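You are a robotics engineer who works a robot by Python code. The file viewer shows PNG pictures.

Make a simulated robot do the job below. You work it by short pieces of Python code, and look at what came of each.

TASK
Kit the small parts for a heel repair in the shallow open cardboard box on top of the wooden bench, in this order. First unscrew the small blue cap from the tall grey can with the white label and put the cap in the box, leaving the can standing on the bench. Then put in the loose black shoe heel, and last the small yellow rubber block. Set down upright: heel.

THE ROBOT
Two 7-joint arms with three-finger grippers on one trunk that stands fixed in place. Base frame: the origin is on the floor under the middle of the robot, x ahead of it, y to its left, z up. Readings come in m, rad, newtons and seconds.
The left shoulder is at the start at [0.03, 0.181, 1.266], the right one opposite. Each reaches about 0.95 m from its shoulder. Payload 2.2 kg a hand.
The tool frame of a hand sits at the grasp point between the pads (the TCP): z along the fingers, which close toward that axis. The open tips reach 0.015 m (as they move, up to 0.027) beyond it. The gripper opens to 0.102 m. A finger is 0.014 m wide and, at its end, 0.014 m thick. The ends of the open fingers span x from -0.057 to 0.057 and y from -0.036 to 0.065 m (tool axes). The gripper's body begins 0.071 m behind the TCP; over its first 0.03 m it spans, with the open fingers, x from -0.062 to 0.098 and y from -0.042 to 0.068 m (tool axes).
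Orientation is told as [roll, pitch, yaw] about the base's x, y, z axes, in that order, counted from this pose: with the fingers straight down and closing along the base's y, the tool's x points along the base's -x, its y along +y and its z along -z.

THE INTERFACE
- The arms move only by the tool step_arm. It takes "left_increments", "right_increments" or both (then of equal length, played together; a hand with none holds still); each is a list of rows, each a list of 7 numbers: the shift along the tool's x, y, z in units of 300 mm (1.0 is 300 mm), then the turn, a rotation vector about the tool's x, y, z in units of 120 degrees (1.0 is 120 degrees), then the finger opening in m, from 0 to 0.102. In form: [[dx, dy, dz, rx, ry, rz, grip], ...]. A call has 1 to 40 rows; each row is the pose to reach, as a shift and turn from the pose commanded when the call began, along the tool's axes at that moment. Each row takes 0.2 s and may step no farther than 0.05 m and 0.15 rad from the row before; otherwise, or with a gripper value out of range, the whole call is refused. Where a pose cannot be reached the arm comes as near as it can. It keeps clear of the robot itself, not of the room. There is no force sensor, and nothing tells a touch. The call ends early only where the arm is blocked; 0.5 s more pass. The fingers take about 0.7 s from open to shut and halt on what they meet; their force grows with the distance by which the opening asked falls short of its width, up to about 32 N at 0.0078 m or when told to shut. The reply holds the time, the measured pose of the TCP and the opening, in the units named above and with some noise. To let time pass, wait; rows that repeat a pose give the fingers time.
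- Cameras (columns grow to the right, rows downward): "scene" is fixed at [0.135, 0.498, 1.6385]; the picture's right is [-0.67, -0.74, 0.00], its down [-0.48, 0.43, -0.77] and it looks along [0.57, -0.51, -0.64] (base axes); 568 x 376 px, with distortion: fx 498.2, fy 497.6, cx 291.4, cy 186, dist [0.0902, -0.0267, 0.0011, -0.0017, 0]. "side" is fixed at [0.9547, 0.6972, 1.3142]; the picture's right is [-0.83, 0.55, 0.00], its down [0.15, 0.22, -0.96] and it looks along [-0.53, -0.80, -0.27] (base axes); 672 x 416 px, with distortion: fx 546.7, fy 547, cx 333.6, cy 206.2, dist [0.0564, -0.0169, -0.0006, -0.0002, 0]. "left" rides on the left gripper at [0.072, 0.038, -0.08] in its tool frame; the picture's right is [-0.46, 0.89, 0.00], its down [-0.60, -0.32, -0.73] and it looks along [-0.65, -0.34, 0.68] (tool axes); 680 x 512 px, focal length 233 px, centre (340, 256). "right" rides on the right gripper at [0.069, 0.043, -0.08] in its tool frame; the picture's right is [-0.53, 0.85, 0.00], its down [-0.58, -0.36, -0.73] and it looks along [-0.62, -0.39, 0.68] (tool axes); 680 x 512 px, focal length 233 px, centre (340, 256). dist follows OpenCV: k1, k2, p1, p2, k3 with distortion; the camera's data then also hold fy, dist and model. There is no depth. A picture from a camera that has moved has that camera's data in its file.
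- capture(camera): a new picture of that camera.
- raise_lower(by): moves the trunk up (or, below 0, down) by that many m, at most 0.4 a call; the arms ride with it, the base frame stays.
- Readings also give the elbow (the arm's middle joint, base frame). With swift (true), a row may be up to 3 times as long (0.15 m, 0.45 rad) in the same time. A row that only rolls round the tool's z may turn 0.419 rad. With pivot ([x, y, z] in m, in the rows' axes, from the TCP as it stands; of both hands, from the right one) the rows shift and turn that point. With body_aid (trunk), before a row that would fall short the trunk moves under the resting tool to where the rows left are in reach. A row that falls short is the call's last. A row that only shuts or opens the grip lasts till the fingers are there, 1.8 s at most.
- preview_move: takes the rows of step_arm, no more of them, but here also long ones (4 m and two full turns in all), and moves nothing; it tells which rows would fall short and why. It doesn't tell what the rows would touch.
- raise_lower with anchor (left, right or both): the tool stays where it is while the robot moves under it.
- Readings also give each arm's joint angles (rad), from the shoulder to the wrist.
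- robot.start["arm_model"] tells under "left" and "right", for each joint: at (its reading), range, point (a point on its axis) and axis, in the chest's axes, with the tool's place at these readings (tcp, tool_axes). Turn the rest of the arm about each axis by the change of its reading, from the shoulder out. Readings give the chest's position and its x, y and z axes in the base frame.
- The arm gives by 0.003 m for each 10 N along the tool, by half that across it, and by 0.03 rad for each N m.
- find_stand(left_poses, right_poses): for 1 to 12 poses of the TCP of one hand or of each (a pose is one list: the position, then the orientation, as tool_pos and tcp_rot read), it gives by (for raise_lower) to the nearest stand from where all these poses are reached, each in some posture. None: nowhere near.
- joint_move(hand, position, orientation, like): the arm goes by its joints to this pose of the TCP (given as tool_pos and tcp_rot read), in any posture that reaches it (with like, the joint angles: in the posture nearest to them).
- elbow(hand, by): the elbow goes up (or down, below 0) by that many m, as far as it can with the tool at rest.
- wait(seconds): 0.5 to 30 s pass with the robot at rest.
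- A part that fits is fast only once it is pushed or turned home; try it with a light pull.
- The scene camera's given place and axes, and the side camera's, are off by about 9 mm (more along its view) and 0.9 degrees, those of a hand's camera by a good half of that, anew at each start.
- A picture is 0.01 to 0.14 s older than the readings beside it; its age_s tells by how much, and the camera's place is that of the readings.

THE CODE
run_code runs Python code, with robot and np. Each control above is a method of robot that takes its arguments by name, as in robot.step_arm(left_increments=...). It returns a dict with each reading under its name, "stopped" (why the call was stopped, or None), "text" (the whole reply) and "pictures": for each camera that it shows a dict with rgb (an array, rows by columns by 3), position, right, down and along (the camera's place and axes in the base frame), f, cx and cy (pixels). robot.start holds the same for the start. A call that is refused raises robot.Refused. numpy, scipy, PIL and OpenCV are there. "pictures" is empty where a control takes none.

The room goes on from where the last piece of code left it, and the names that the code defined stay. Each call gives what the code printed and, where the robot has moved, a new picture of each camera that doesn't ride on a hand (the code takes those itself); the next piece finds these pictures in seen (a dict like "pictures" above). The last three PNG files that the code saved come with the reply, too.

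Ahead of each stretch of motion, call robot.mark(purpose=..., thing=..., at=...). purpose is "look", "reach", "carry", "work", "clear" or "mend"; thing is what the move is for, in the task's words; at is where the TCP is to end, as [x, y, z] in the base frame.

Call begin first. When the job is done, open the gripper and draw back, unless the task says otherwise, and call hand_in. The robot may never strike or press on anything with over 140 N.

Request:
begin()

```text
The code runs in /workdir/runs/start0.
t: 0.0
left_tool_pos: [0.6039, 0.325, 1.283]
left_tcp_rot: [0.0, 0.002, 0.001]
left_opening: 0.1003
left_joint angles: [0.087, 0.557, -0.044, 1.227, -0.354, 1.381, -0.023]
left_elbow: [0.2551, 0.3028, 1.545]
right_tool_pos: [0.4734, -0.1463, 1.2348]
right_tcp_rot: [-0.003, 0.002, 0.0]
right_opening: 0.0995
right_joint angles: [-0.225, 0.284, 0.033, 1.876, -0.393, 1.063, 0.438]
right_elbow: [0.1722, -0.2693, 1.6018]
trunk travel left (down, up): [-0.35, 0.19]
chest position: [0.0034, 0.0004, 1.2645]
chest axes: [[1.0, 0.0, -0.0032], [0.0, 1.0, -0.0005], [0.0032, 0.0005, 1.0]]
at 0 s; pictures: scene, side
```

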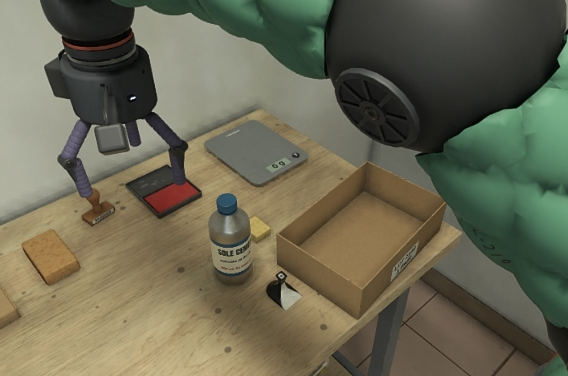

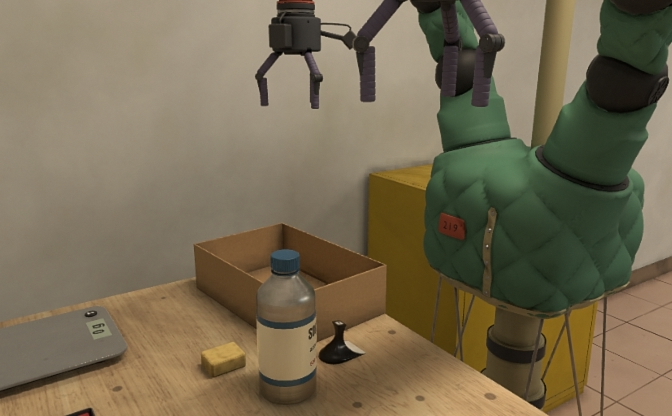

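```python
from PIL import Image
import cv2, json
print(robot.start.keys())
print(robot.start['text'] if 'text' in robot.start else '')
P0=robot.start['pictures']
for k,v in P0.items():
    print(k,{a:b for a,b in v.items() if a!='rgb'})
print(robot.start['arm_model'])
def save(rgb,name,box=None,s=1):
    im=Image.fromarray(np.asarray(rgb).astype(np.uint8))
    if box: im=im.crop(box)
    im=im.resize((int(im.width*s),int(im.height*s)),Image.BICUBIC)
    im.save(name)
L=robot.capture(camera='left'); R=robot.capture(camera='right')
print(L['text'])
L0=L['pictures']['left'];R0=R['pictures']['right']
save(L0['rgb'],'l.png',s=2);save(R0['rgb'],'r.png',s=2)
save(P0['scene']['rgb'],'s.png',(180,140,480,340),4)
```

```text
dict_keys(['stopped', 'text', 't', 'left_tool_pos', 'left_tcp_rot', 'left_opening', 'left_joint angles', 'left_elbow', 'right_tool_pos', 'right_tcp_rot', 'right_opening', 'right_joint angles', 'right_elbow', 'trunk travel left (down, up)', 'chest position', 'chest axes', 'pictures', 'arm_model'])
t: 0.0
left_tool_pos: [0.6039, 0.325, 1.283]
left_tcp_rot: [0.0, 0.002, 0.001]
left_opening: 0.1003
left_joint angles: [0.087, 0.557, -0.044, 1.227, -0.354, 1.381, -0.023]
left_elbow: [0.2551, 0.3028, 1.545]
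right_tool_pos: [0.4734, -0.1463, 1.2348]
right_tcp_rot: [-0.003, 0.002, 0.0]
right_opening: 0.0995
right_joint angles: [-0.225, 0.284, 0.033, 1.876, -0.393, 1.063, 0.438]
right_elbow: [0.1722, -0.2693, 1.6018]
trunk travel left (down, up): [-0.35, 0.19]
chest position: [0.0034, 0.0004, 1.2645]
chest axes: [[1.0, 0.0, -0.0032], [0.0, 1.0, -0.0005], [0.0032, 0.0005, 1.0]]
scene {'position': array([0.135 , 0.498 , 1.6385]), 'right': array([-0.6701, -0.7423,  0.    ]), 'down': array([-0.4754,  0.4292, -0.768 ]), 'along': array([ 0.5701, -0.5146, -0.6405]), 'f': 498.2, 'cx': 291.4, 'cy': 186.0, 'fy': 497.6, 'dist': array([ 0.0902, -0.0267,  0.0011, -0.0017,  0.    ]), 'model': 'radial', 'age_s': 0.1}
right {'position': array([ 0.404 , -0.1025,  1.313 ]), 'right': array([ 5.346e-01,  8.451e-01, -4.000e-04]), 'down': array([ 0.5771, -0.3648,  0.7306]), 'along': array([ 0.6174, -0.3908, -0.6828]), 'f': 232.7, 'cx': 340.0, 'cy': 256.0, 'age_s': 0.118}
left {'position': array([0.5305, 0.3628, 1.3635]), 'right': array([ 0.464 ,  0.8859, -0.0011]), 'down': array([ 0.6054, -0.3162,  0.7305]), 'along': array([ 0.6467, -0.3396, -0.6829]), 'f': 232.7, 'cx': 340.0, 'cy': 256.0, 'age_s': 0.113}
side {'position': array([0.9547, 0.6972, 1.3142]), 'right': array([-0.8329,  0.5534,  0.    ]), 'down': array([ 0.1473,  0.2217, -0.9639]), 'along': array([-0.5335, -0.8029, -0.2661]), 'f': 546.7, 'cx': 333.6, 'cy': 206.2, 'fy': 547.0, 'dist': array([ 0.0564, -0.0169, -0.0006, -0.0002,  0.    ]), 'model': 'radial', 'age_s': 0.119}
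{'left': {'at': [0.08692, 0.55641, -0.04433, 1.22662, -0.355, 1.38125, -0.02356], 'range': [[-2.25147, 2.25147], [-1.46608, 2.05949], [-0.45379, 1.65806], [0.03491, 2.56563], [-2.86234, 2.86234], [-2.00713, 2.00713], [-3.00197, 3.00197]], 'point': [[0.0264, 0.1233, -0.1559], [0.0259, 0.1806, 0.0015], [0.124, 0.2431, 0.1483], [0.2479, 0.3028, 0.2808], [0.3628, 0.3187, 0.2956], [0.5938, 0.3242, 0.2525], [0.5942, 0.3242, 0.1825]], 'axis': [[-0.003, 0.3424, 0.9395], [-0.0857, 0.936, -0.3414], [-0.0857, 0.936, -0.3414], [-0.0857, 0.936, -0.3414], [-0.9828, -0.0232, 0.1831], [-0.0235, 0.9997, 0.0003], [-0.0055, -0.0004, 1.0]], 'slides': [False, False, False, False, False, False, False], 'tcp': [0.5951, 0.3243, 0.024], 'tool_axes': [[-1.0, 0.0, -0.0055], [0.0, 1.0, 0.0004], [0.0055, 0.0004, -1.0]]}, 'right': {'at': [-0.22585, 0.28397, 0.03264, 1.87623, -0.39305, 1.06256, 0.43825], 'range': [[-2.25147, 2.25147], [-1.46608, 2.05949], [-0.45379, 1.65806], [0.03491, 2.56563], [-2.86234, 2.86234], [-2.00713, 2.00713], [-3.00197, 3.00197]], 'point': [[0.0264, -0.1243, -0.156], [0.0259, -0.1819, 0.0013], [0.0765, -0.2325, 0.1743], [0.168, -0.2697, 0.3378], [0.2773, -0.2346, 0.3153], [0.4638, -0.1475, 0.202], [0.4642, -0.1474, 0.132]], 'axis': [[0.003, 0.3434, -0.9392], [-0.225, 0.9154, 0.3339], [-0.225, 0.9154, 0.3339], [-0.225, 0.9154, 0.3339], [0.7937, 0.3709, -0.4822], [-0.4243, 0.9055, -0.0018], [0.0054, 0.0006, -1.0]], 'slides': [False, False, False, False, False, False, False], 'tcp': [0.465, -0.1473, -0.0265], 'tool_axes': [[-1.0, 0.0, -0.0054], [0.0, 1.0, 0.0006], [0.0054, 0.0006, -1.0]]}}
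taken
at 0 s; pictures: l.png, r.png, s.png
```

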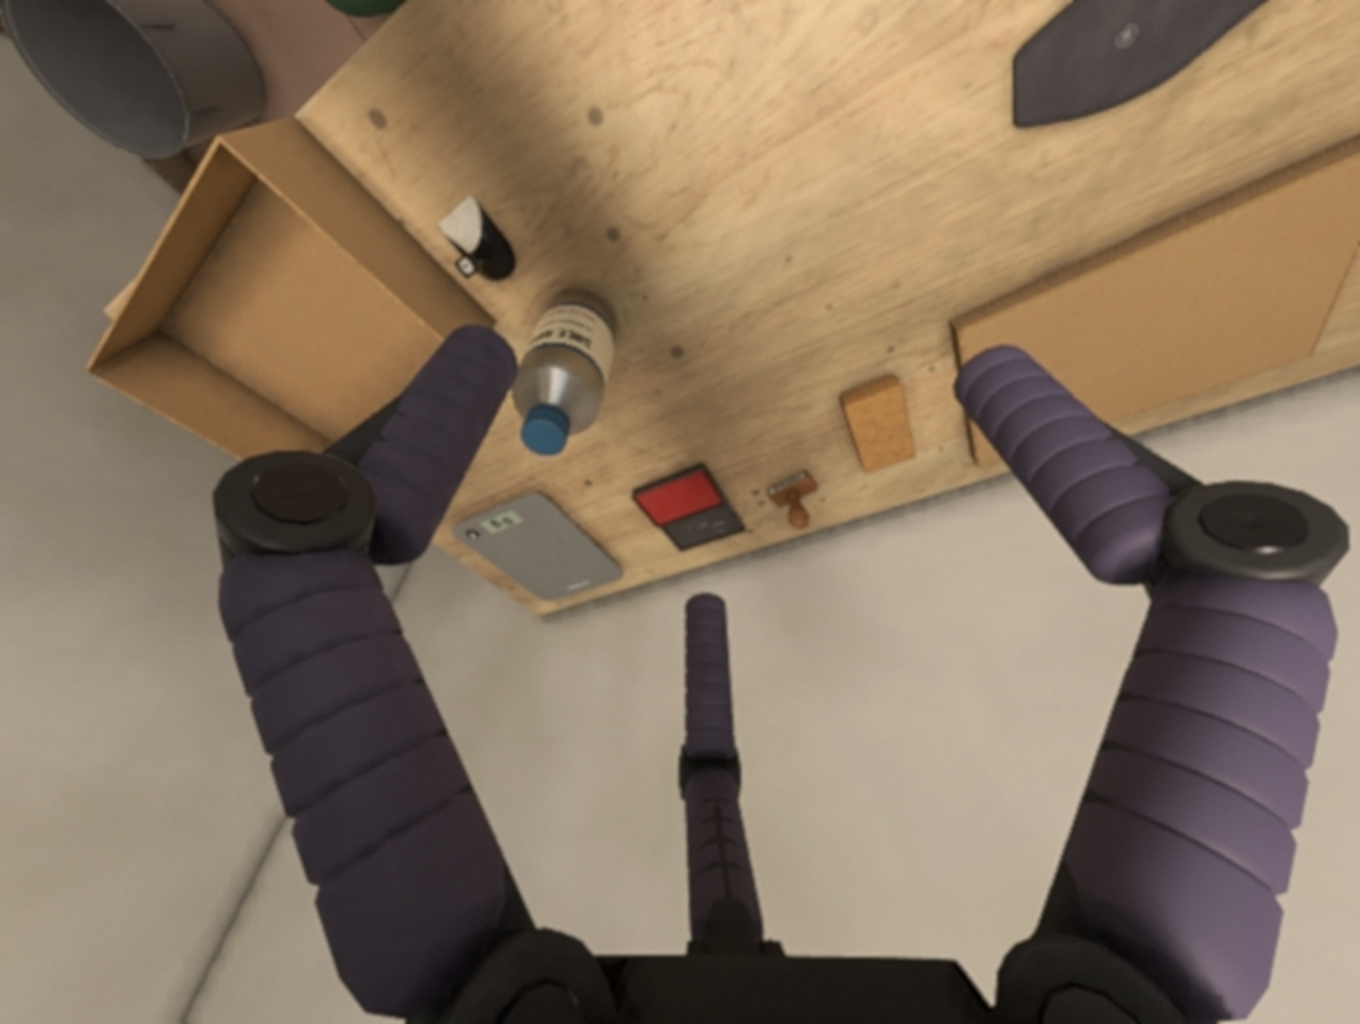

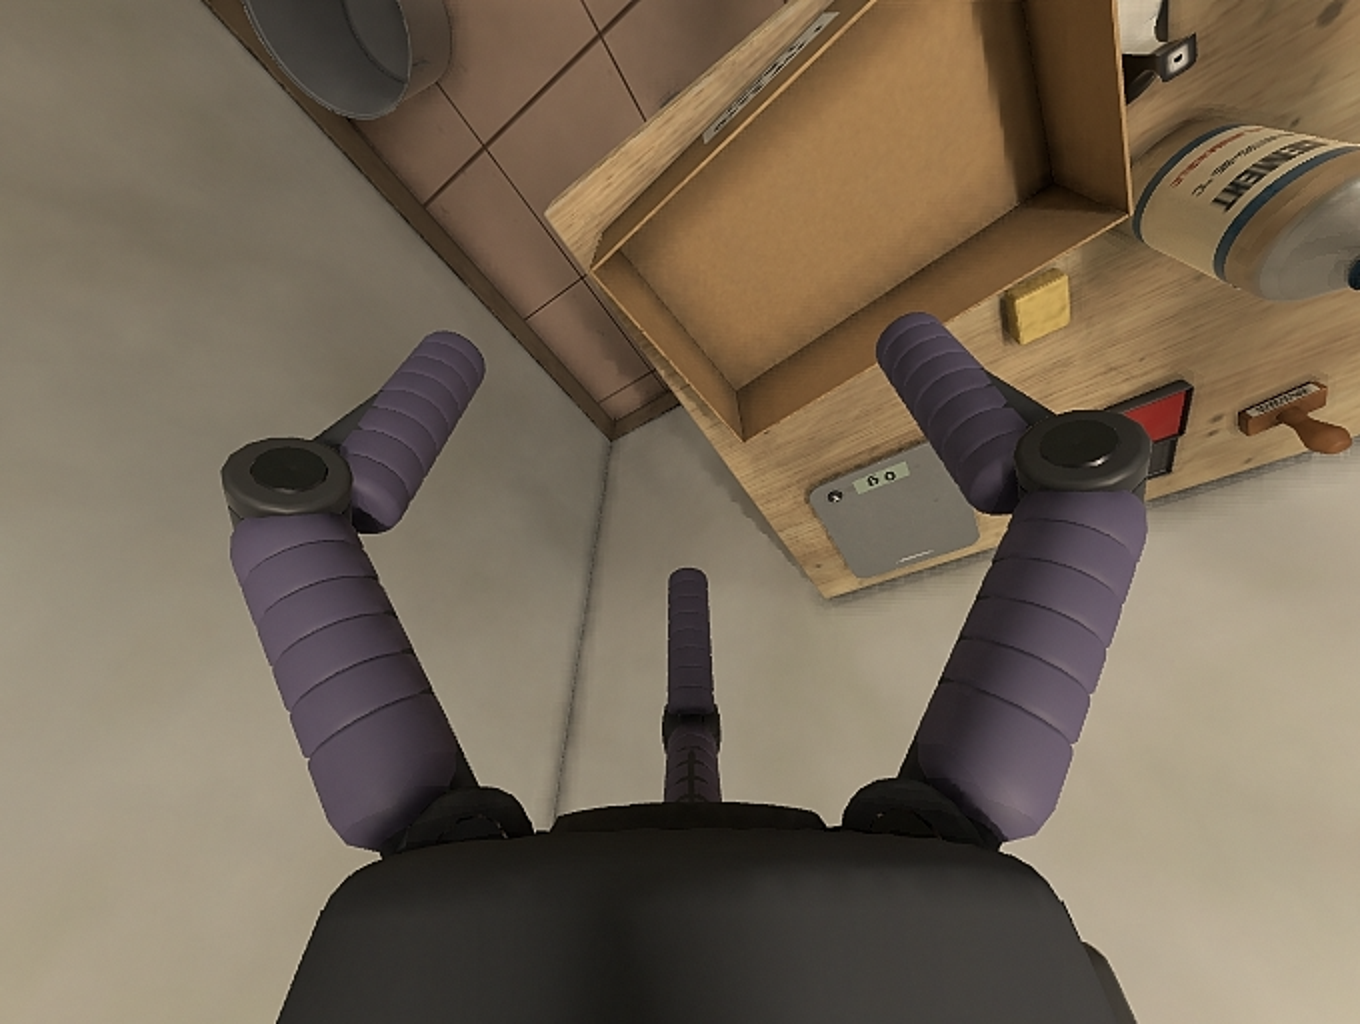

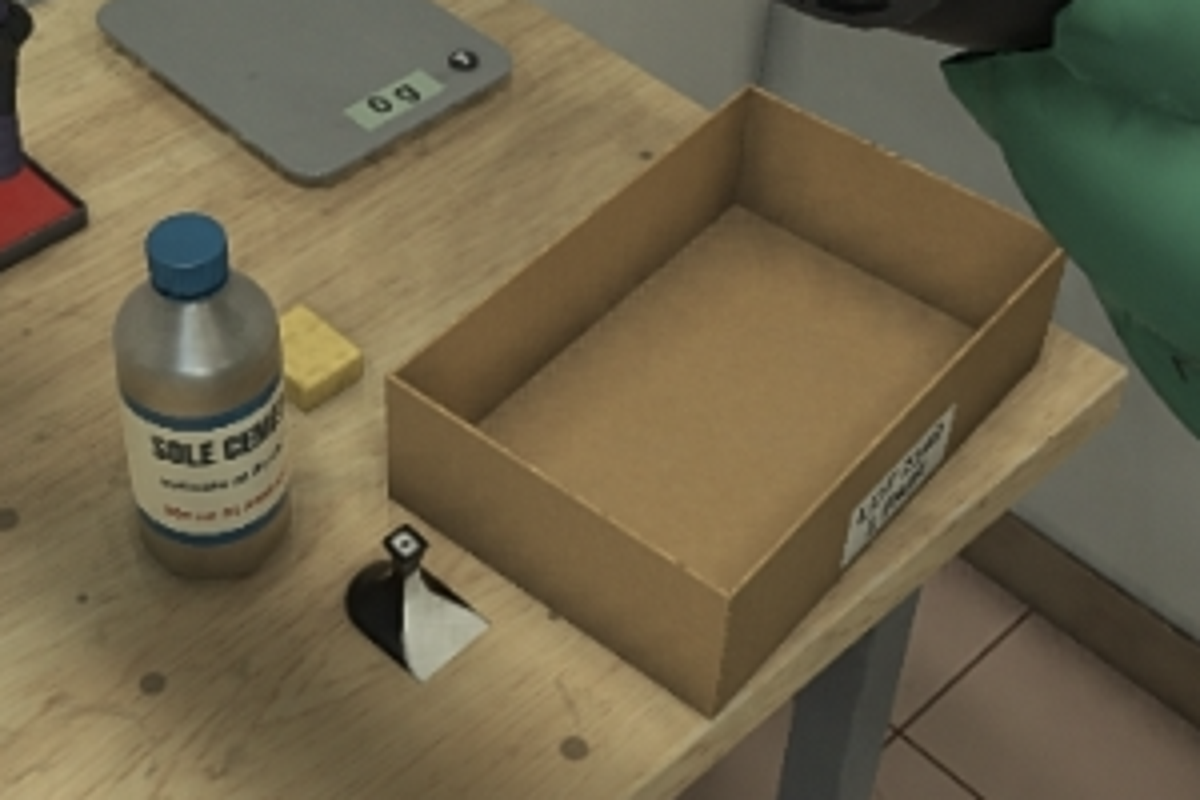

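```python
save(P0['side']['rgb'],'a.png',(180,210,420,416),5)
save(L0['rgb'],'b.png',(30,40,350,260),4)
save(R0['rgb'],'c.png',(440,0,680,200),5)
```

```text
at 0 s; pictures: a.png, b.png, c.png
```

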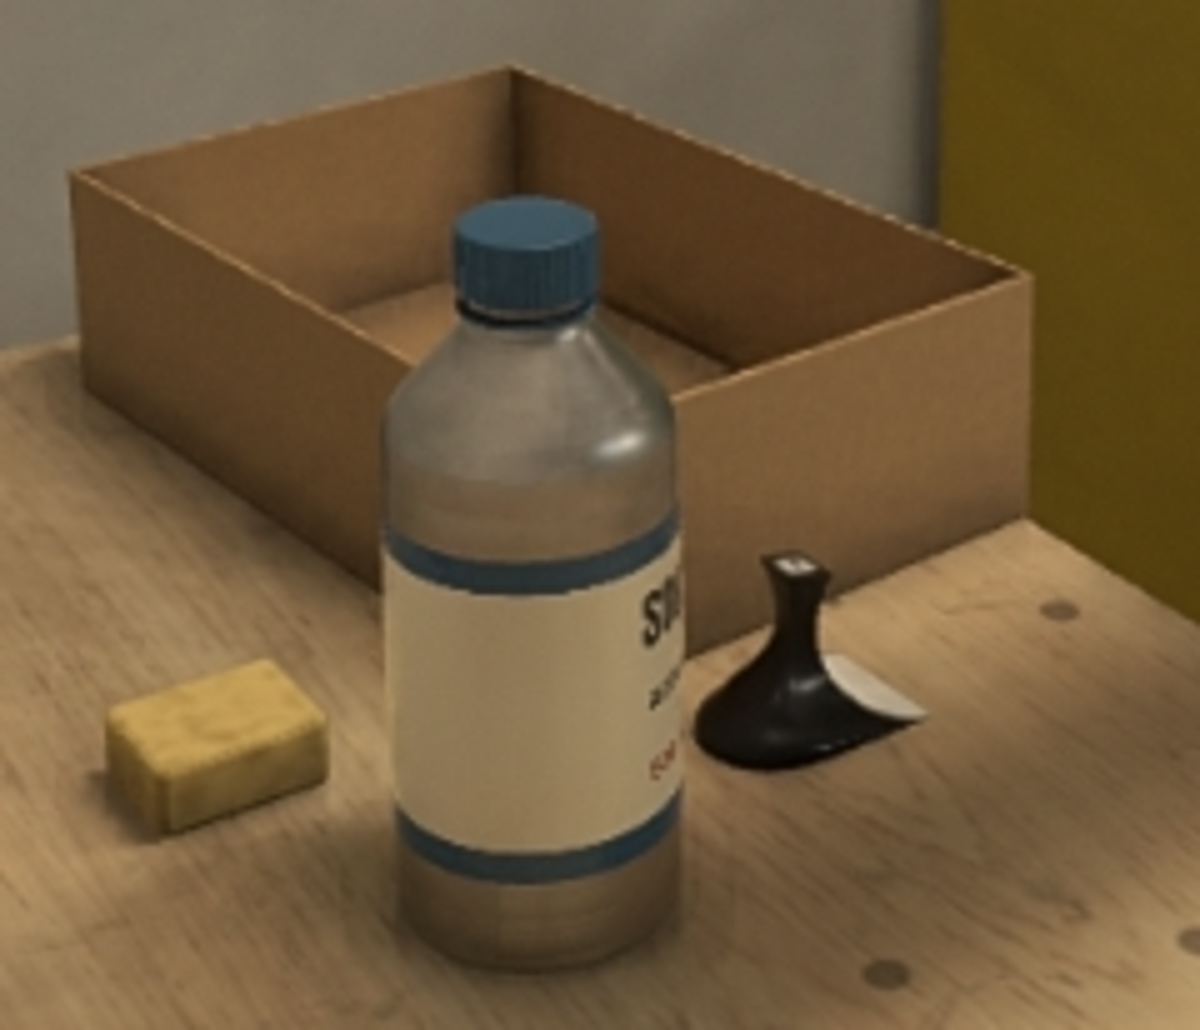

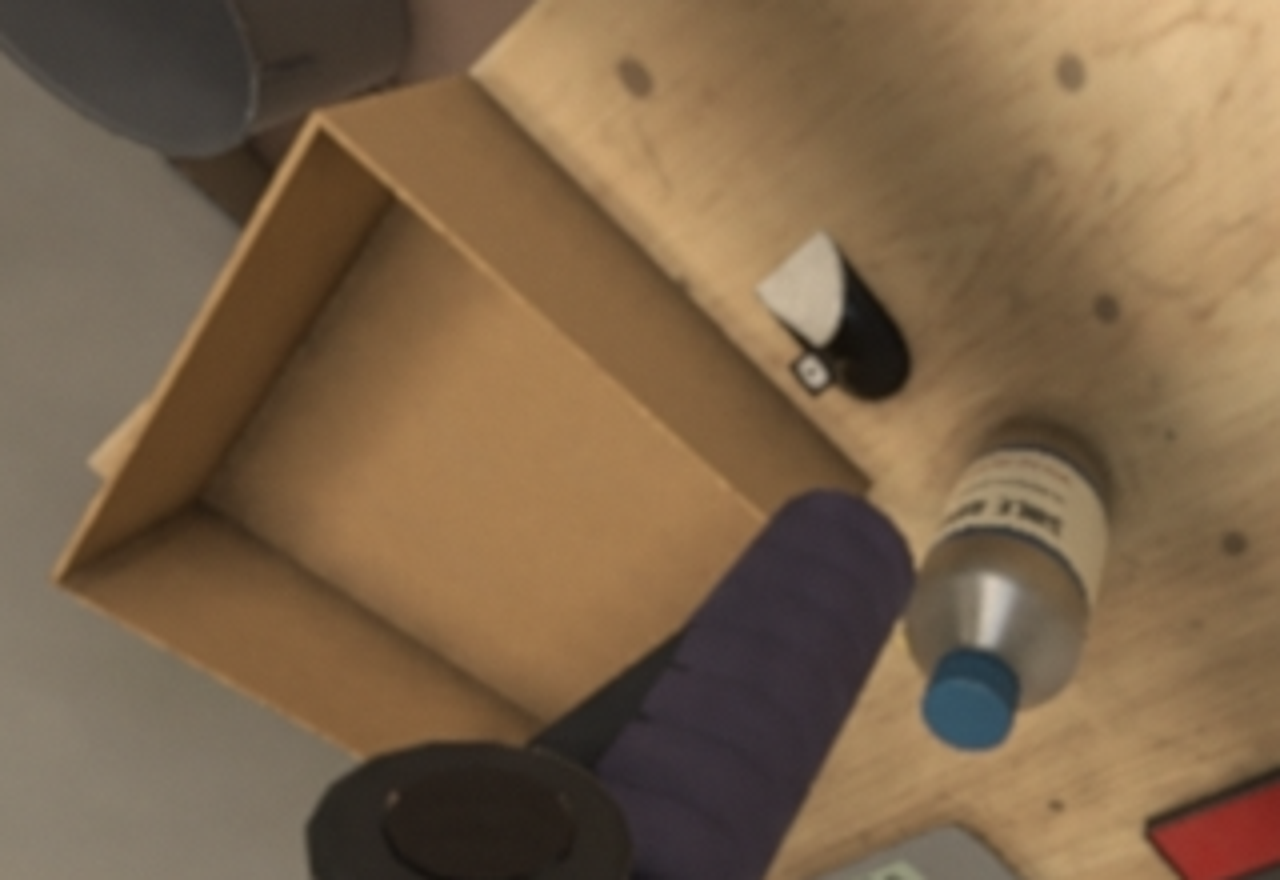

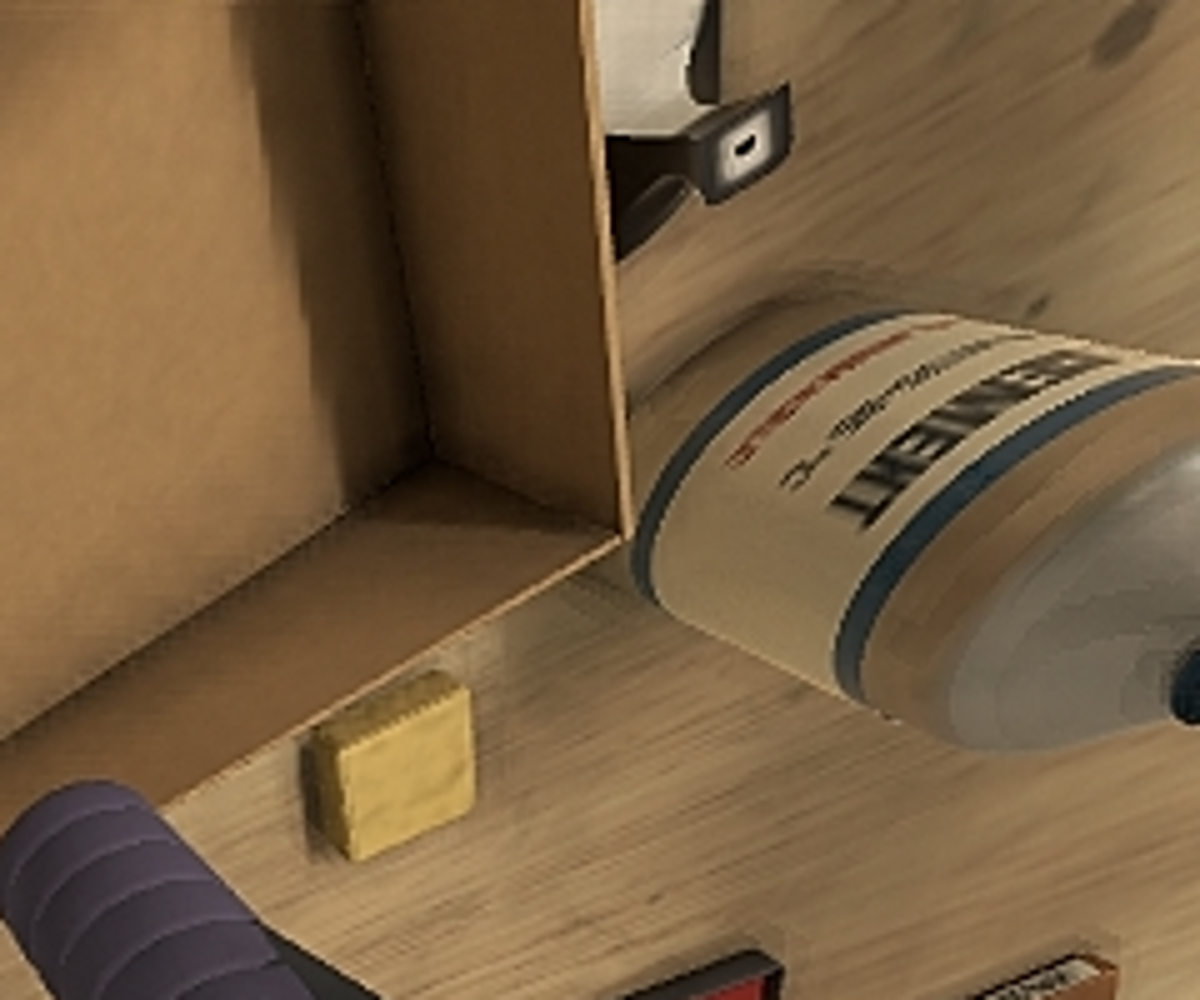

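```python
from scipy.spatial.transform import Rotation as Rot
from scipy.optimize import least_squares
np.set_printoptions(precision=4,suppress=True,linewidth=150)
def camR(c): 
    M=np.array([c['right'],c['down'],c['along']]).T
    U,_,V=np.linalg.svd(M);return U@V
def proj(c,X,d=None):
    Rm=camR(c);p=np.array(c['position'],float)
    if d is not None:
        p=p+Rm@d[:3];Rm=Rm@Rot.from_rotvec(d[3:]).as_matrix()
    q=(np.atleast_2d(X)-p)@Rm
    x=q[:,0]/q[:,2];y=q[:,1]/q[:,2]
    if 'dist' in c:
        k1,k2,p1,p2,k3=c['dist'];r2=x*x+y*y;g=1+k1*r2+k2*r2**2+k3*r2**3
        x,y=x*g+2*p1*x*y+p2*(r2+2*x*x),y*g+p1*(r2+2*y*y)+2*p2*x*y
    return np.stack([c['f']*x+c['cx'],c.get('fy',c['f'])*y+c['cy']],1).squeeze()
def ray(c,uv,d=None):
    Rm=camR(c);p=np.array(c['position'],float)
    if d is not None:
        p=p+Rm@d[:3];Rm=Rm@Rot.from_rotvec(d[3:]).as_matrix()
    K=np.array([[c['f'],0,c['cx']],[0,c.get('fy',c['f']),c['cy']],[0,0,1]])
    xy=cv2.undistortPoints(np.array([[uv]],float),K,np.array(c.get('dist',np.zeros(5)),float))[0,0]
    v=Rm@np.array([*xy,1]);return p,v/np.linalg.norm(v)
def onz(c,uv,z,d=None):
    p,v=ray(c,uv,d);return p+v*(z-p[2])/v[2]
def tri(rs):
    A=np.zeros((3,3));b=np.zeros(3)
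    for p,v in rs:
        M=np.eye(3)-np.outer(v,v);A+=M;b+=M@p
    return np.linalg.solve(A,b)
cams={'sc':P0['scene'],'si':P0['side'],'L0':L0,'R0':R0}
camid={'sc':'scene','si':'side','L0':'left','R0':'right'}
S=lambda u,v:('sc',(180+u/4,140+v/4))
A_=lambda u,v:('si',(180+u/5,210+v/5))
B_=lambda u,v:('L0',(30+u/4,40+v/4))
C_=lambda u,v:('R0',(440+u/5,v/5))
L_=lambda u,v:('L0',(u/2,v/2))
R_=lambda u,v:('R0',(u/2,v/2))
obs={'At':[S(728,595),A_(1030,273),B_(320,113)],
'Ab':[S(714,715),A_(1027,518),B_(470,73)],
'Bt':[S(388,376),C_(628,538)],
'Bb':[S(391,495),B_(872,487)],
'Ct':[S(752,87),A_(70,172),R_(745,441)],
'Dt':[S(1062,250),A_(511,66),B_(53,582),R_(592,269)],
'cap':[S(187,238),A_(526,222),B_(968,712)],
'heel':[S(405,543),A_(796,564),B_(813,372),C_(745,146)],
'h1':[S(420,682),A_(928,716),B_(823,231)],
'h2':[S(489,625),B_(757,290)],
'k1':[S(574,748),A_(1058,610),B_(634,77)],
'k2':[S(152,683),A_(886,974),B_(1105,308),C_(1128,35)],
'k3':[S(5,519),B_(1233,543)],
'btn':[S(462,60),('si',(92,313.5)),L_(473,534),R_(835,496)],
'tc':[S(1128,372),B_(88,463),R_(545,213)],
'Ci':[S(737,204),R_(738,391)],
'y1':[S(362,354),A_(268,658),C_(335,750)],
'y2':[S(303,305),A_(106,712),C_(355,860)],
}
def bundle(obs,extra=None):
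    names=list(obs);ids=['scene','side','left','right']
    X0=np.array([tri([ray(cams[c],uv) for c,uv in obs[n]]) for n in names])
    def f(x):
        D={k:x[6*i:6*i+6] for i,k in enumerate(ids)};X=dict(zip(names,x[24:].reshape(-1,3)));r=[]
        for n in names:
            for c,uv in obs[n]: r+=list((proj(cams[c],X[n],D[camid[c]])-uv)/0.6)
        for k in ids:
            s=1 if k in('scene','side') else .55
            r+=list(D[k][:3]/(np.array([.005,.005,.007])*s))+list(D[k][3:]/(.009*s))
        if extra: r+=list(extra(X,D))
        return np.array(r)
    s=least_squares(f,np.r_[np.zeros(24),X0.ravel()],loss='soft_l1',f_scale=2)
    D={k:s.x[6*i:6*i+6] for i,k in enumerate(ids)};X=dict(zip(names,s.x[24:].reshape(-1,3)))
    for n,x0 in zip(names,X0): print(n,X[n],x0,[ (c,np.round(proj(cams[c],X[n],D[camid[c]])-uv,1).tolist()) for c,uv in obs[n]])
    print(D);return X,D
def ex(X,D):
    z=[X[k][2] for k in('Ab','Bb','k1','k2','k3','tc')];zt=[X[k][2] for k in('At','Bt','Ct','Dt')]
    return np.r_[(z-np.mean(z))/.001,(zt-np.mean(zt))/.001,(X['At']-X['Ab'])[:2]/.001,(X['Bt']-X['Bb'])[:2]/.001]
X,D=bundle(obs,ex)
```

```text
At [0.4388 0.0734 0.9851] [0.4408 0.0747 0.9943] [('sc', [0.1, 0.3]), ('si', [0.1, 0.1]), ('L0', [-0.3, 0.3])]
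Ab [0.4384 0.0731 0.9002] [0.4407 0.0746 0.9116] [('sc', [-0.5, 1.4]), ('si', [-0.4, -0.5]), ('L0', [-0.1, 0.2])]
Bt [0.6271 0.0948 0.9848] [0.6265 0.0868 0.9865] [('sc', [-0.2, -0.5]), ('R0', [-0.2, 0.0])]
Bb [0.6278 0.0941 0.9005] [0.6357 0.0869 0.8952] [('sc', [-0.2, -0.0]), ('L0', [0.0, -0.9])]
Ct [ 0.6589 -0.1896  0.9852] [ 0.6542 -0.1925  0.9936] [('sc', [-0.8, 0.5]), ('si', [0.4, -0.0]), ('R0', [-0.6, 0.6])]
Dt [ 0.4727 -0.2101  0.9852] [ 0.4729 -0.2096  0.9926] [('sc', [1.0, -1.4]), ('si', [0.1, 0.3]), ('L0', [0.3, -0.6]), ('R0', [0.3, -0.0])]
cap [0.6702 0.1664 1.0817] [0.6705 0.1672 1.0892] [('sc', [-0.1, 0.3]), ('si', [-0.1, -0.1]), ('L0', [-0.1, 0.1])]
heel [0.5707 0.1337 0.9482] [0.5708 0.1295 0.9517] [('sc', [0.0, -0.0]), ('si', [-0.2, 0.1]), ('L0', [-0.1, -0.3]), ('R0', [0.1, 0.1])]
h1 [0.538  0.1534 0.8997] [0.5392 0.155  0.9115] [('sc', [0.3, -0.2]), ('si', [0.2, 0.1]), ('L0', [0.2, 0.0])]
h2 [0.5403 0.1105 0.899 ] [0.5439 0.1083 0.9008] [('sc', [-0.1, 0.1]), ('L0', [-0.1, 0.1])]
k1 [0.4684 0.1271 0.9   ] [0.4705 0.1286 0.9114] [('sc', [0.2, 0.0]), ('si', [0.3, -0.1]), ('L0', [0.1, 0.3])]
k2 [0.6173 0.2415 0.9001] [0.6172 0.2373 0.9039] [('sc', [0.1, -0.4]), ('si', [-0.1, 0.1]), ('L0', [0.1, 0.2]), ('R0', [-0.1, -0.4])]
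k3 [0.7404 0.2392 0.9001] [0.7377 0.2413 0.9138] [('sc', [-0.0, -0.1]), ('L0', [0.0, -0.1])]
btn [ 0.8408 -0.1489  0.9219] [ 0.8402 -0.1521  0.9266] [('sc', [0.6, 0.7]), ('si', [-0.5, -0.2]), ('L0', [-0.3, -0.1]), ('R0', [0.6, -0.1])]
tc [ 0.4389 -0.2432  0.8999] [ 0.4405 -0.2472  0.901 ] [('sc', [-0.2, -0.0]), ('L0', [-0.2, 0.2]), ('R0', [0.0, -0.1])]
Ci [ 0.6554 -0.1864  0.9082] [ 0.6503 -0.1888  0.9176] [('sc', [-0.3, -0.3]), ('R0', [-0.2, -0.3])]
y1 [0.6947 0.0535 0.9204] [0.6908 0.0463 0.9266] [('sc', [0.5, -0.3]), ('si', [0.1, 0.3]), ('R0', [0.3, 0.2])]
y2 [0.7422 0.0555 0.9211] [0.7378 0.0477 0.927 ] [('sc', [-0.2, 0.1]), ('si', [0.2, -0.0]), ('R0', [-0.1, 0.3])]
{'scene': array([-0.004 ,  0.0015, -0.0049, -0.0071,  0.    , -0.0019]), 'side': array([ 0.0006,  0.0023, -0.0088, -0.0082,  0.0004,  0.0021]), 'left': array([-0.0067, -0.0016,  0.0046,  0.0032, -0.0033,  0.0022]), 'right': array([ 0.0017,  0.0021, -0.0042, -0.0007,  0.0079,  0.001 ])}
at 0 s; pictures: none, as the robot has not moved
```

```python
save(P0['side']['rgb'],'a.png',(235,0,525,130),5)
save(P0['scene']['rgb'],'b.png',(20,0,230,220),5)
save(P0['side']['rgb'],'c.png',(240,240,380,416),7)
```

```text
at 0 s; pictures: a.png, b.png, c.png
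```

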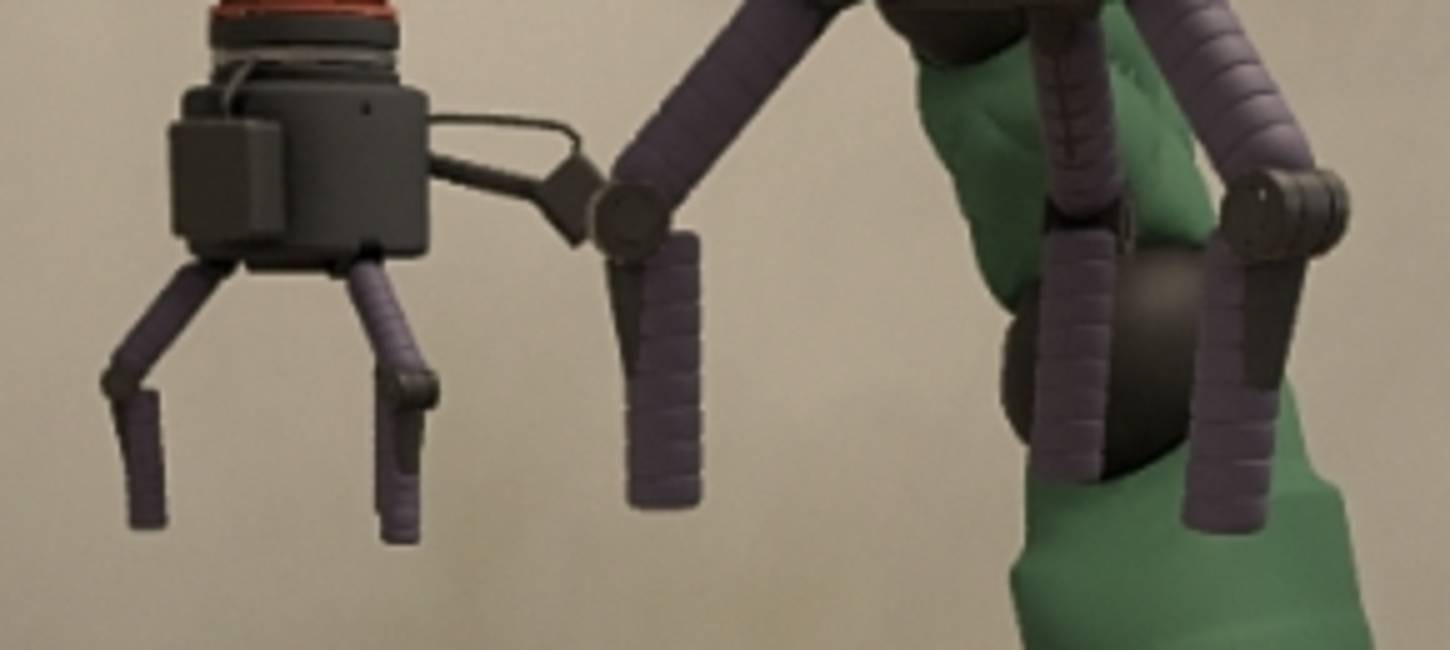

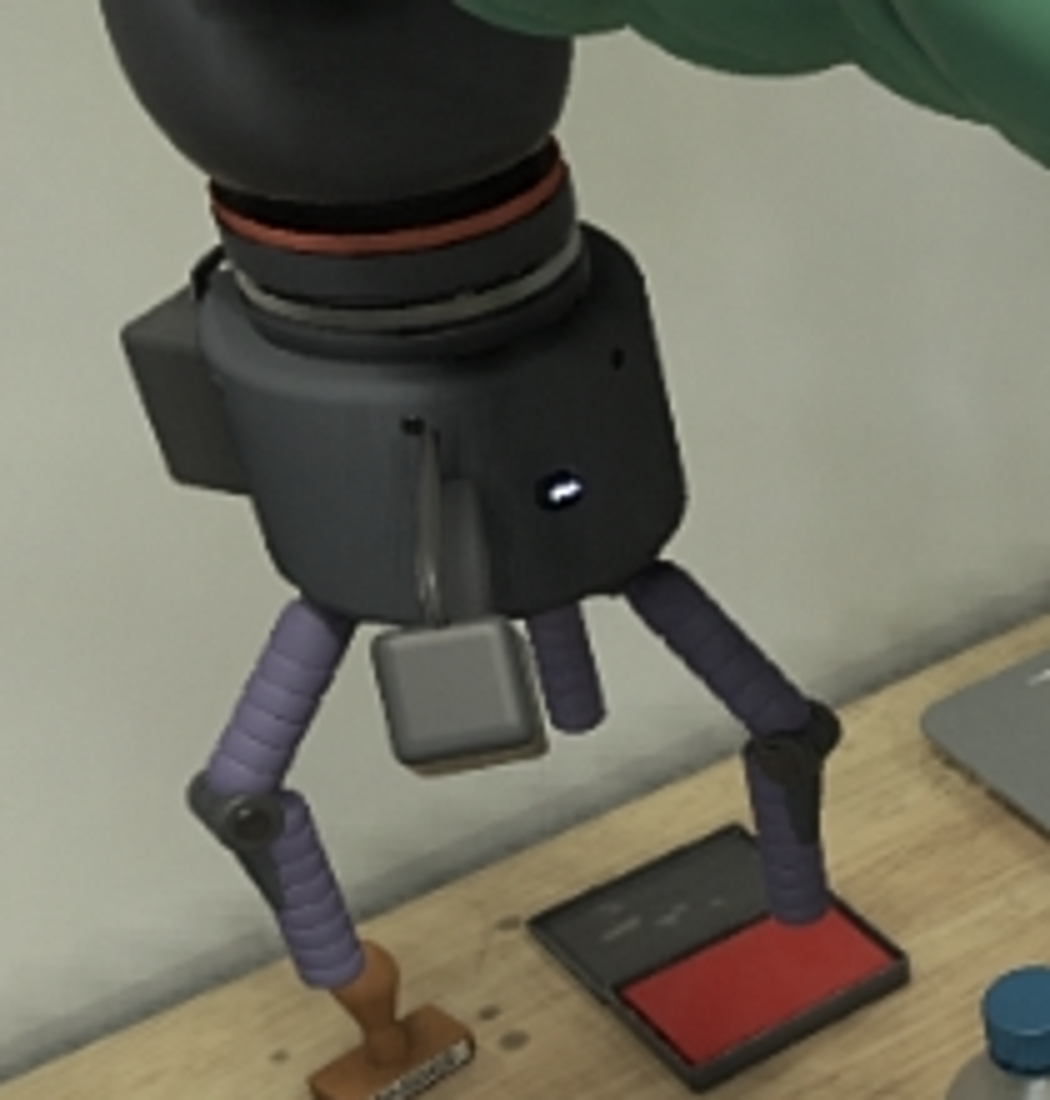

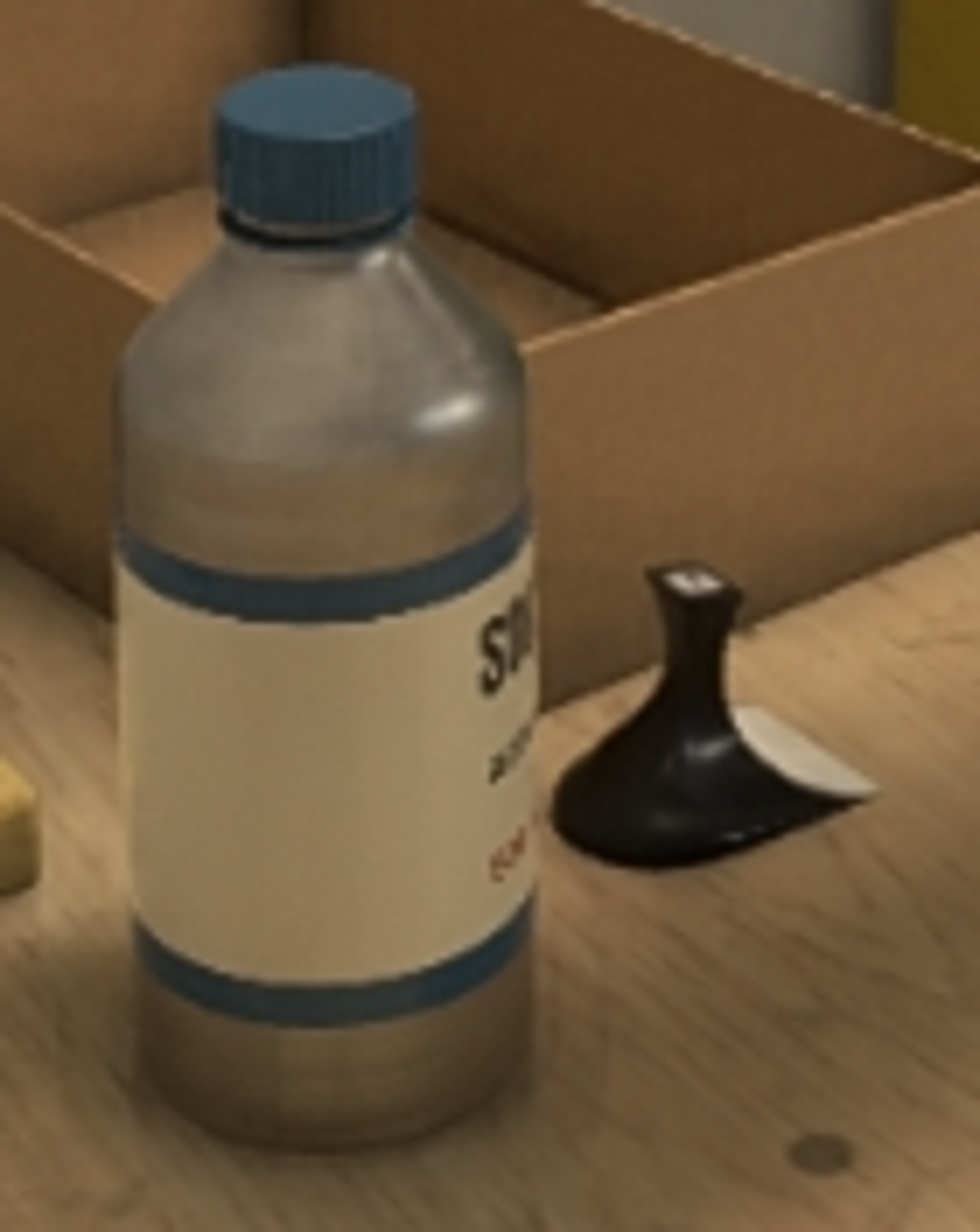

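```python
R_down=np.diag([-1.,1,-1])
def rpy2R(rpy): return Rot.from_euler('xyz',rpy).as_matrix()@R_down
def R2rpy(Rm): return Rot.from_matrix(Rm@R_down.T).as_euler('xyz')
st=robot.start
def tip(st,h,ang,r=None,z=.015):
    if r is None: r=st[h+'_opening']/2+.007
    a=np.radians(ang);return np.array(st[h+'_tool_pos'])+rpy2R(st[h+'_tcp_rot'])@np.array([r*np.cos(a),r*np.sin(a),z])
a2=lambda u,v:('si',(235+u/5,v/5)); b2=lambda u,v:('sc',(20+u/5,v/5))
known=[(tip(st,'left',210),a2(664,505)),(tip(st,'left',330),a2(1066,479)),(tip(st,'left',90),a2(1224,528)),(tip(st,'right',210),a2(148,526)),(tip(st,'right',90),a2(400,541)),
(tip(st,'left',90),b2(333,968)),(tip(st,'left',330),b2(800,906)),(tip(st,'left',210),b2(579,717))]
for Xk,(c,uv) in known: print(c,proj(cams[c],Xk,D[camid[c]])-uv, proj(cams[c],Xk)-uv)
def ex2(X,D):
    r=list(ex(X,D))
    for Xk,(c,uv) in known: r+=list((proj(cams[c],Xk,D[camid[c]])-uv)/1.0)
    return r
X,D=bundle(obs,ex2)
for Xk,(c,uv) in known: print(c,proj(cams[c],Xk,D[camid[c]])-uv)
# finger profile of left f210 in its radial plane
def onplane(c,uv,p0,n):
    p,v=ray(cams[c],uv,D[camid[c]]);return p+v*((p0-p)@n)/(v@n)
for h,pts in (('left',{'knuckle':(632,218),'padtop_in':(698,234),'tip_in':(701,505),'tip_out':(627,505),'knuck_out':(594,218),'prox':(790,0)}),('right',{'knuckle':(120,381),'base':(222,255),'padtop_in':(160,392),'tip_in':(166,526),'bodyL':(187,252),'bodyR':(430,252),'bodytopR':(430,90),'flangeL':(212,25),'flangeR':(398,25),'camfar':(610,190),'cambot':(580,243)})):
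    Rm=rpy2R(st[h+'_tcp_rot']);p0=np.array(st[h+'_tool_pos']);e=Rm@np.array([np.cos(np.radians(210)),np.sin(np.radians(210)),0]);n=np.cross(e,Rm[:,2])
    for k,uv in pts.items():
        q=onplane(*a2(*uv),p0,n)-p0;print(h,k,round(q@e,4),round(q@Rm[:,2],4))
```

```text
si [-3.4223  1.5575] [-1.8791  7.0534]
si [-5.2975  1.1536] [-2.7227  6.6711]
si [-6.5896  1.1232] [-2.9714  6.9916]
si [-1.5285  0.8137] [-1.3189  5.7504]
si [-2.6782  0.4625] [-2.1015  5.5323]
sc [ 5.4971 -2.2247] [0.0757 3.1845]
sc [ 2.2926 -1.4748] [-2.0657  3.569 ]
sc [ 3.5346 -0.2488] [-0.7841  4.5109]
At [0.4412 0.0698 0.9856] [0.4408 0.0747 0.9943] [('sc', [0.1, 0.3]), ('si', [0.2, 0.2]), ('L0', [-0.3, 0.3])]
Ab [0.4408 0.0695 0.9014] [0.4407 0.0746 0.9116] [('sc', [-0.5, 1.4]), ('si', [-0.4, -0.5]), ('L0', [-0.1, 0.2])]
Bt [0.6281 0.0912 0.9854] [0.6265 0.0868 0.9865] [('sc', [-0.2, -0.5]), ('R0', [-0.2, 0.0])]
Bb [0.6288 0.0905 0.9017] [0.6357 0.0869 0.8952] [('sc', [-0.2, -0.0]), ('L0', [0.0, -0.9])]
Ct [ 0.66   -0.1915  0.9857] [ 0.6542 -0.1925  0.9936] [('sc', [-0.9, 0.4]), ('si', [0.4, -0.0]), ('R0', [-0.6, 0.5])]
Dt [ 0.4748 -0.212   0.9856] [ 0.4729 -0.2096  0.9926] [('sc', [1.1, -1.4]), ('si', [0.2, 0.2]), ('L0', [0.3, -0.6]), ('R0', [0.3, 0.1])]
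cap [0.671  0.1623 1.0815] [0.6705 0.1672 1.0892] [('sc', [-0.1, 0.3]), ('si', [-0.1, -0.1]), ('L0', [-0.1, 0.1])]
heel [0.572  0.1297 0.949 ] [0.5708 0.1295 0.9517] [('sc', [0.0, -0.0]), ('si', [-0.2, 0.1]), ('L0', [-0.1, -0.3]), ('R0', [0.1, 0.1])]
h1 [0.5396 0.1493 0.9009] [0.5392 0.155  0.9115] [('sc', [0.3, -0.2]), ('si', [0.2, 0.1]), ('L0', [0.2, 0.0])]
h2 [0.5419 0.1067 0.9001] [0.5439 0.1083 0.9008] [('sc', [-0.1, 0.1]), ('L0', [-0.1, 0.1])]
k1 [0.4705 0.1231 0.9011] [0.4705 0.1286 0.9114] [('sc', [0.2, 0.0]), ('si', [0.3, -0.1]), ('L0', [0.1, 0.3])]
k2 [0.6182 0.2367 0.9011] [0.6172 0.2373 0.9039] [('sc', [0.1, -0.3]), ('si', [-0.1, 0.1]), ('L0', [0.1, 0.2]), ('R0', [-0.0, -0.4])]
k3 [0.7405 0.2346 0.9012] [0.7377 0.2413 0.9138] [('sc', [-0.0, -0.1]), ('L0', [-0.0, -0.1])]
btn [ 0.8407 -0.1511  0.9226] [ 0.8402 -0.1521  0.9266] [('sc', [0.5, 0.7]), ('si', [-0.6, -0.3]), ('L0', [-0.3, -0.2]), ('R0', [0.6, -0.1])]
tc [ 0.4413 -0.2448  0.901 ] [ 0.4405 -0.2472  0.901 ] [('sc', [-0.2, -0.0]), ('L0', [-0.2, 0.2]), ('R0', [0.1, -0.1])]
Ci [ 0.6564 -0.1883  0.9092] [ 0.6503 -0.1888  0.9176] [('sc', [-0.3, -0.3]), ('R0', [-0.2, -0.3])]
y1 [0.6953 0.0502 0.9213] [0.6908 0.0463 0.9266] [('sc', [0.5, -0.3]), ('si', [0.1, 0.3]), ('R0', [0.2, 0.1])]
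y2 [0.7425 0.0522 0.9219] [0.7378 0.0477 0.927 ] [('sc', [-0.3, 0.2]), ('si', [0.2, -0.0]), ('R0', [-0.1, 0.3])]
{'scene': array([-0.0027, -0.0002,  0.0037, -0.0071,  0.0006, -0.0023]), 'side': array([-0.0021,  0.0021, -0.0012, -0.008 , -0.0006,  0.0014]), 'left': array([-0.0106, -0.0007,  0.0089,  0.0026, -0.0034,  0.0015]), 'right': array([ 0.0014,  0.0032, -0.0009, -0.0013,  0.0073,  0.0003])}
si [0.6336 0.2799]
si [-0.4364 -0.0455]
si [-0.313  -0.1772]
si [0.0864 0.1731]
si [-0.6267 -0.1635]
sc [ 0.8105 -0.5724]
sc [-0.7845 -0.0266]
sc [0.0922 0.5396]
left knuckle 0.0641 -0.0346
left padtop_in 0.0525 -0.0319
left tip_in 0.051 0.0148
left tip_out 0.0644 0.0147
left knuck_out 0.0708 -0.0346
left prox 0.0373 -0.0699
right knuckle 0.0645 -0.0342
right base 0.0284 -0.0755
right padtop_in 0.051 -0.0305
right tip_in 0.0507 0.0147
right bodyL 0.0402 -0.0764
right bodyR -0.0422 -0.0765
right bodytopR -0.0427 -0.1281
right flangeL 0.0293 -0.148
right flangeR -0.0322 -0.1483
right camfar -0.1036 -0.0964
right cambot -0.0935 -0.0793
at 0 s; pictures: none, as the robot has not moved
```

```python
def toolpt(st,h,ang,r,z,t=0):
    a=np.radians(ang);return np.array(st[h+'_tool_pos'])+rpy2R(st[h+'_tcp_rot'])@np.array([r*np.cos(a)-t*np.sin(a),r*np.sin(a)+t*np.cos(a),z])
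kn2=[(toolpt(st,'left',330,.0643,-.0344,.009),L_(298,497)),(toolpt(st,'left',90,.0643,-.0344,-.009),L_(1255,527)),(toolpt(st,'left',210,.0505,.0145),L_(706,596)),
(toolpt(st,'right',330,.064,-.0344,.009),R_(289,468)),(toolpt(st,'right',90,.064,-.0344,-.009),R_(1082,445)),(toolpt(st,'right',210,.050,.0145),R_(688,569))]
for Xk,(c,uv) in kn2: print(c,proj(cams[c],Xk,D[camid[c]])-uv, proj(cams[c],Xk)-uv)
def ex3(X,D):
    r=list(ex2(X,D))
    for Xk,(c,uv) in kn2: r+=list((proj(cams[c],Xk,D[camid[c]])-uv)/3.0)
    return r
X,D=bundle(obs,ex3)
for Xk,(c,uv) in known+kn2: print(c,proj(cams[c],Xk,D[camid[c]])-uv)
def overlay(c,d,curves,name,box,s,pts=()):
    im=Image.fromarray(np.asarray(c['rgb']).astype(np.uint8)).crop(box);im=np.array(im.resize((int(im.width*s),int(im.height*s)),Image.BICUBIC))
    for cu in curves:
        p=(proj(c,cu,d)-box[:2])*s
        cv2.polylines(im,[np.round(p*8).astype(np.int32)],False,(0,255,0),1,cv2.LINE_AA,3)
    for q in pts:
        p=(proj(c,q,d)-box[:2])*s;cv2.circle(im,tuple(int(v) for v in np.round(p)),3,(255,0,0),-1)
    Image.fromarray(im).save(name)
def circ(x,y,z,r):
    a=np.linspace(0,2*np.pi,60);return np.stack([x+r*np.cos(a),y+r*np.sin(a),z+0*a],1)
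cx,cy,cz=X['cap']
can=[circ(cx,cy,cz,.0168),circ(cx,cy,cz-.017,.0168),circ(cx,cy,1.03,.0355),circ(cx,cy,.903,.0355),circ(cx,cy,1.003,.036),circ(cx,cy,.924,.036)]
overlay(cams['si'],D['side'],can,'a.png',(240,240,380,416),6)
overlay(cams['sc'],D['scene'],can,'b.png',(190,180,310,320),7)
overlay(cams['L0'],D['left'],can,'c.png',(210,90,330,240),7)
```

```text
L0 [ 21.6062 -14.5096] [  4.9215 -14.805 ]
L0 [-15.9565 -17.1955] [-93.7246 -18.5652]
L0 [ 1.8808 -7.8568] [-14.9543 -11.3235]
R0 [-5.3287  4.0423] [-0.0352 16.0754]
R0 [-18.2081   3.1129] [-7.1456 15.3417]
R0 [-4.6921 -0.9785] [-0.9597  4.1303]
At [0.4417 0.069  0.984 ] [0.4408 0.0747 0.9943] [('sc', [-0.1, 0.4]), ('si', [-0.0, 0.4]), ('L0', [-0.6, 0.4])]
Ab [0.4412 0.0686 0.8999] [0.4407 0.0746 0.9116] [('sc', [-0.8, 1.3]), ('si', [-0.5, -0.5]), ('L0', [-0.1, 0.1])]
Bt [0.6286 0.0897 0.9837] [0.6265 0.0868 0.9865] [('sc', [-0.1, -0.5]), ('R0', [-0.2, -0.0])]
Bb [0.629  0.0891 0.9002] [0.6357 0.0869 0.8952] [('sc', [-0.2, -0.1]), ('L0', [0.0, -0.7])]
Ct [ 0.6602 -0.194   0.984 ] [ 0.6542 -0.1925  0.9936] [('sc', [-0.8, 0.4]), ('si', [0.4, 0.0]), ('R0', [-0.5, 0.6])]
Dt [ 0.4747 -0.2147  0.9839] [ 0.4729 -0.2096  0.9926] [('sc', [1.3, -1.4]), ('si', [0.1, 0.2]), ('L0', [0.4, -0.6]), ('R0', [0.4, 0.0])]
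cap [0.671  0.1621 1.0806] [0.6705 0.1672 1.0892] [('sc', [-0.3, 0.5]), ('si', [0.2, 0.2]), ('L0', [-0.5, 1.0])]
heel [0.5722 0.1285 0.9473] [0.5708 0.1295 0.9517] [('sc', [0.1, 0.1]), ('si', [-0.3, 0.3]), ('L0', [-0.4, -0.2]), ('R0', [0.2, 0.1])]
h1 [0.5399 0.1483 0.8995] [0.5392 0.155  0.9115] [('sc', [0.2, -0.2]), ('si', [0.1, 0.0]), ('L0', [0.2, -0.1])]
h2 [0.5422 0.1054 0.8985] [0.5439 0.1083 0.9008] [('sc', [-0.1, 0.2]), ('L0', [-0.1, 0.1])]
k1 [0.4709 0.1222 0.8997] [0.4705 0.1286 0.9114] [('sc', [0.0, -0.0]), ('si', [0.2, -0.1]), ('L0', [0.0, 0.1])]
k2 [0.6183 0.2358 0.8998] [0.6172 0.2373 0.9039] [('sc', [0.2, -0.2]), ('si', [-0.2, -0.0]), ('L0', [0.4, 0.1]), ('R0', [-0.1, -0.4])]
k3 [0.74   0.2333 0.8999] [0.7377 0.2413 0.9138] [('sc', [0.2, 0.0]), ('L0', [0.2, 0.0])]
btn [ 0.8413 -0.1537  0.9208] [ 0.8402 -0.1521  0.9266] [('sc', [0.5, 0.6]), ('si', [-0.4, -0.2]), ('L0', [-0.1, -0.0]), ('R0', [0.4, 0.0])]
tc [ 0.4409 -0.2472  0.8997] [ 0.4405 -0.2472  0.901 ] [('sc', [-0.1, -0.2]), ('L0', [-0.1, 0.0]), ('R0', [0.0, -0.1])]
Ci [ 0.6565 -0.1906  0.9074] [ 0.6503 -0.1888  0.9176] [('sc', [-0.3, -0.3]), ('R0', [-0.2, -0.3])]
y1 [0.6956 0.0485 0.9197] [0.6908 0.0463 0.9266] [('sc', [0.6, -0.3]), ('si', [0.1, 0.3]), ('R0', [0.3, 0.1])]
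y2 [0.7429 0.0505 0.9204] [0.7378 0.0477 0.927 ] [('sc', [-0.2, 0.1]), ('si', [0.2, -0.0]), ('R0', [-0.1, 0.3])]
{'scene': array([-0.0049, -0.0004,  0.0041, -0.0075,  0.0037, -0.0027]), 'side': array([-0.0016,  0.0015, -0.0018, -0.0097, -0.0019,  0.0025]), 'left': array([-0.0087, -0.0042,  0.0128,  0.0001, -0.0095, -0.0028]), 'right': array([-0.0017,  0.004 ,  0.0009,  0.0009,  0.0095,  0.0013])}
si [0.6601 0.1149]
si [-0.3926 -0.3982]
si [-0.4012 -0.4123]
si [ 0.4267 -0.2632]
si [-0.321  -0.6459]
sc [ 0.7964 -0.7263]
sc [-0.5926 -0.1692]
sc [0.0246 0.3032]
L0 [ 1.3932 -0.9518]
L0 [-0.2826 -1.3858]
L0 [ 0.5952 -2.0617]
R0 [0.0322 1.2847]
R0 [-1.3527 -0.4248]
R0 [-0.5801 -1.286 ]
at 0 s; pictures: a.png, b.png, c.png
```

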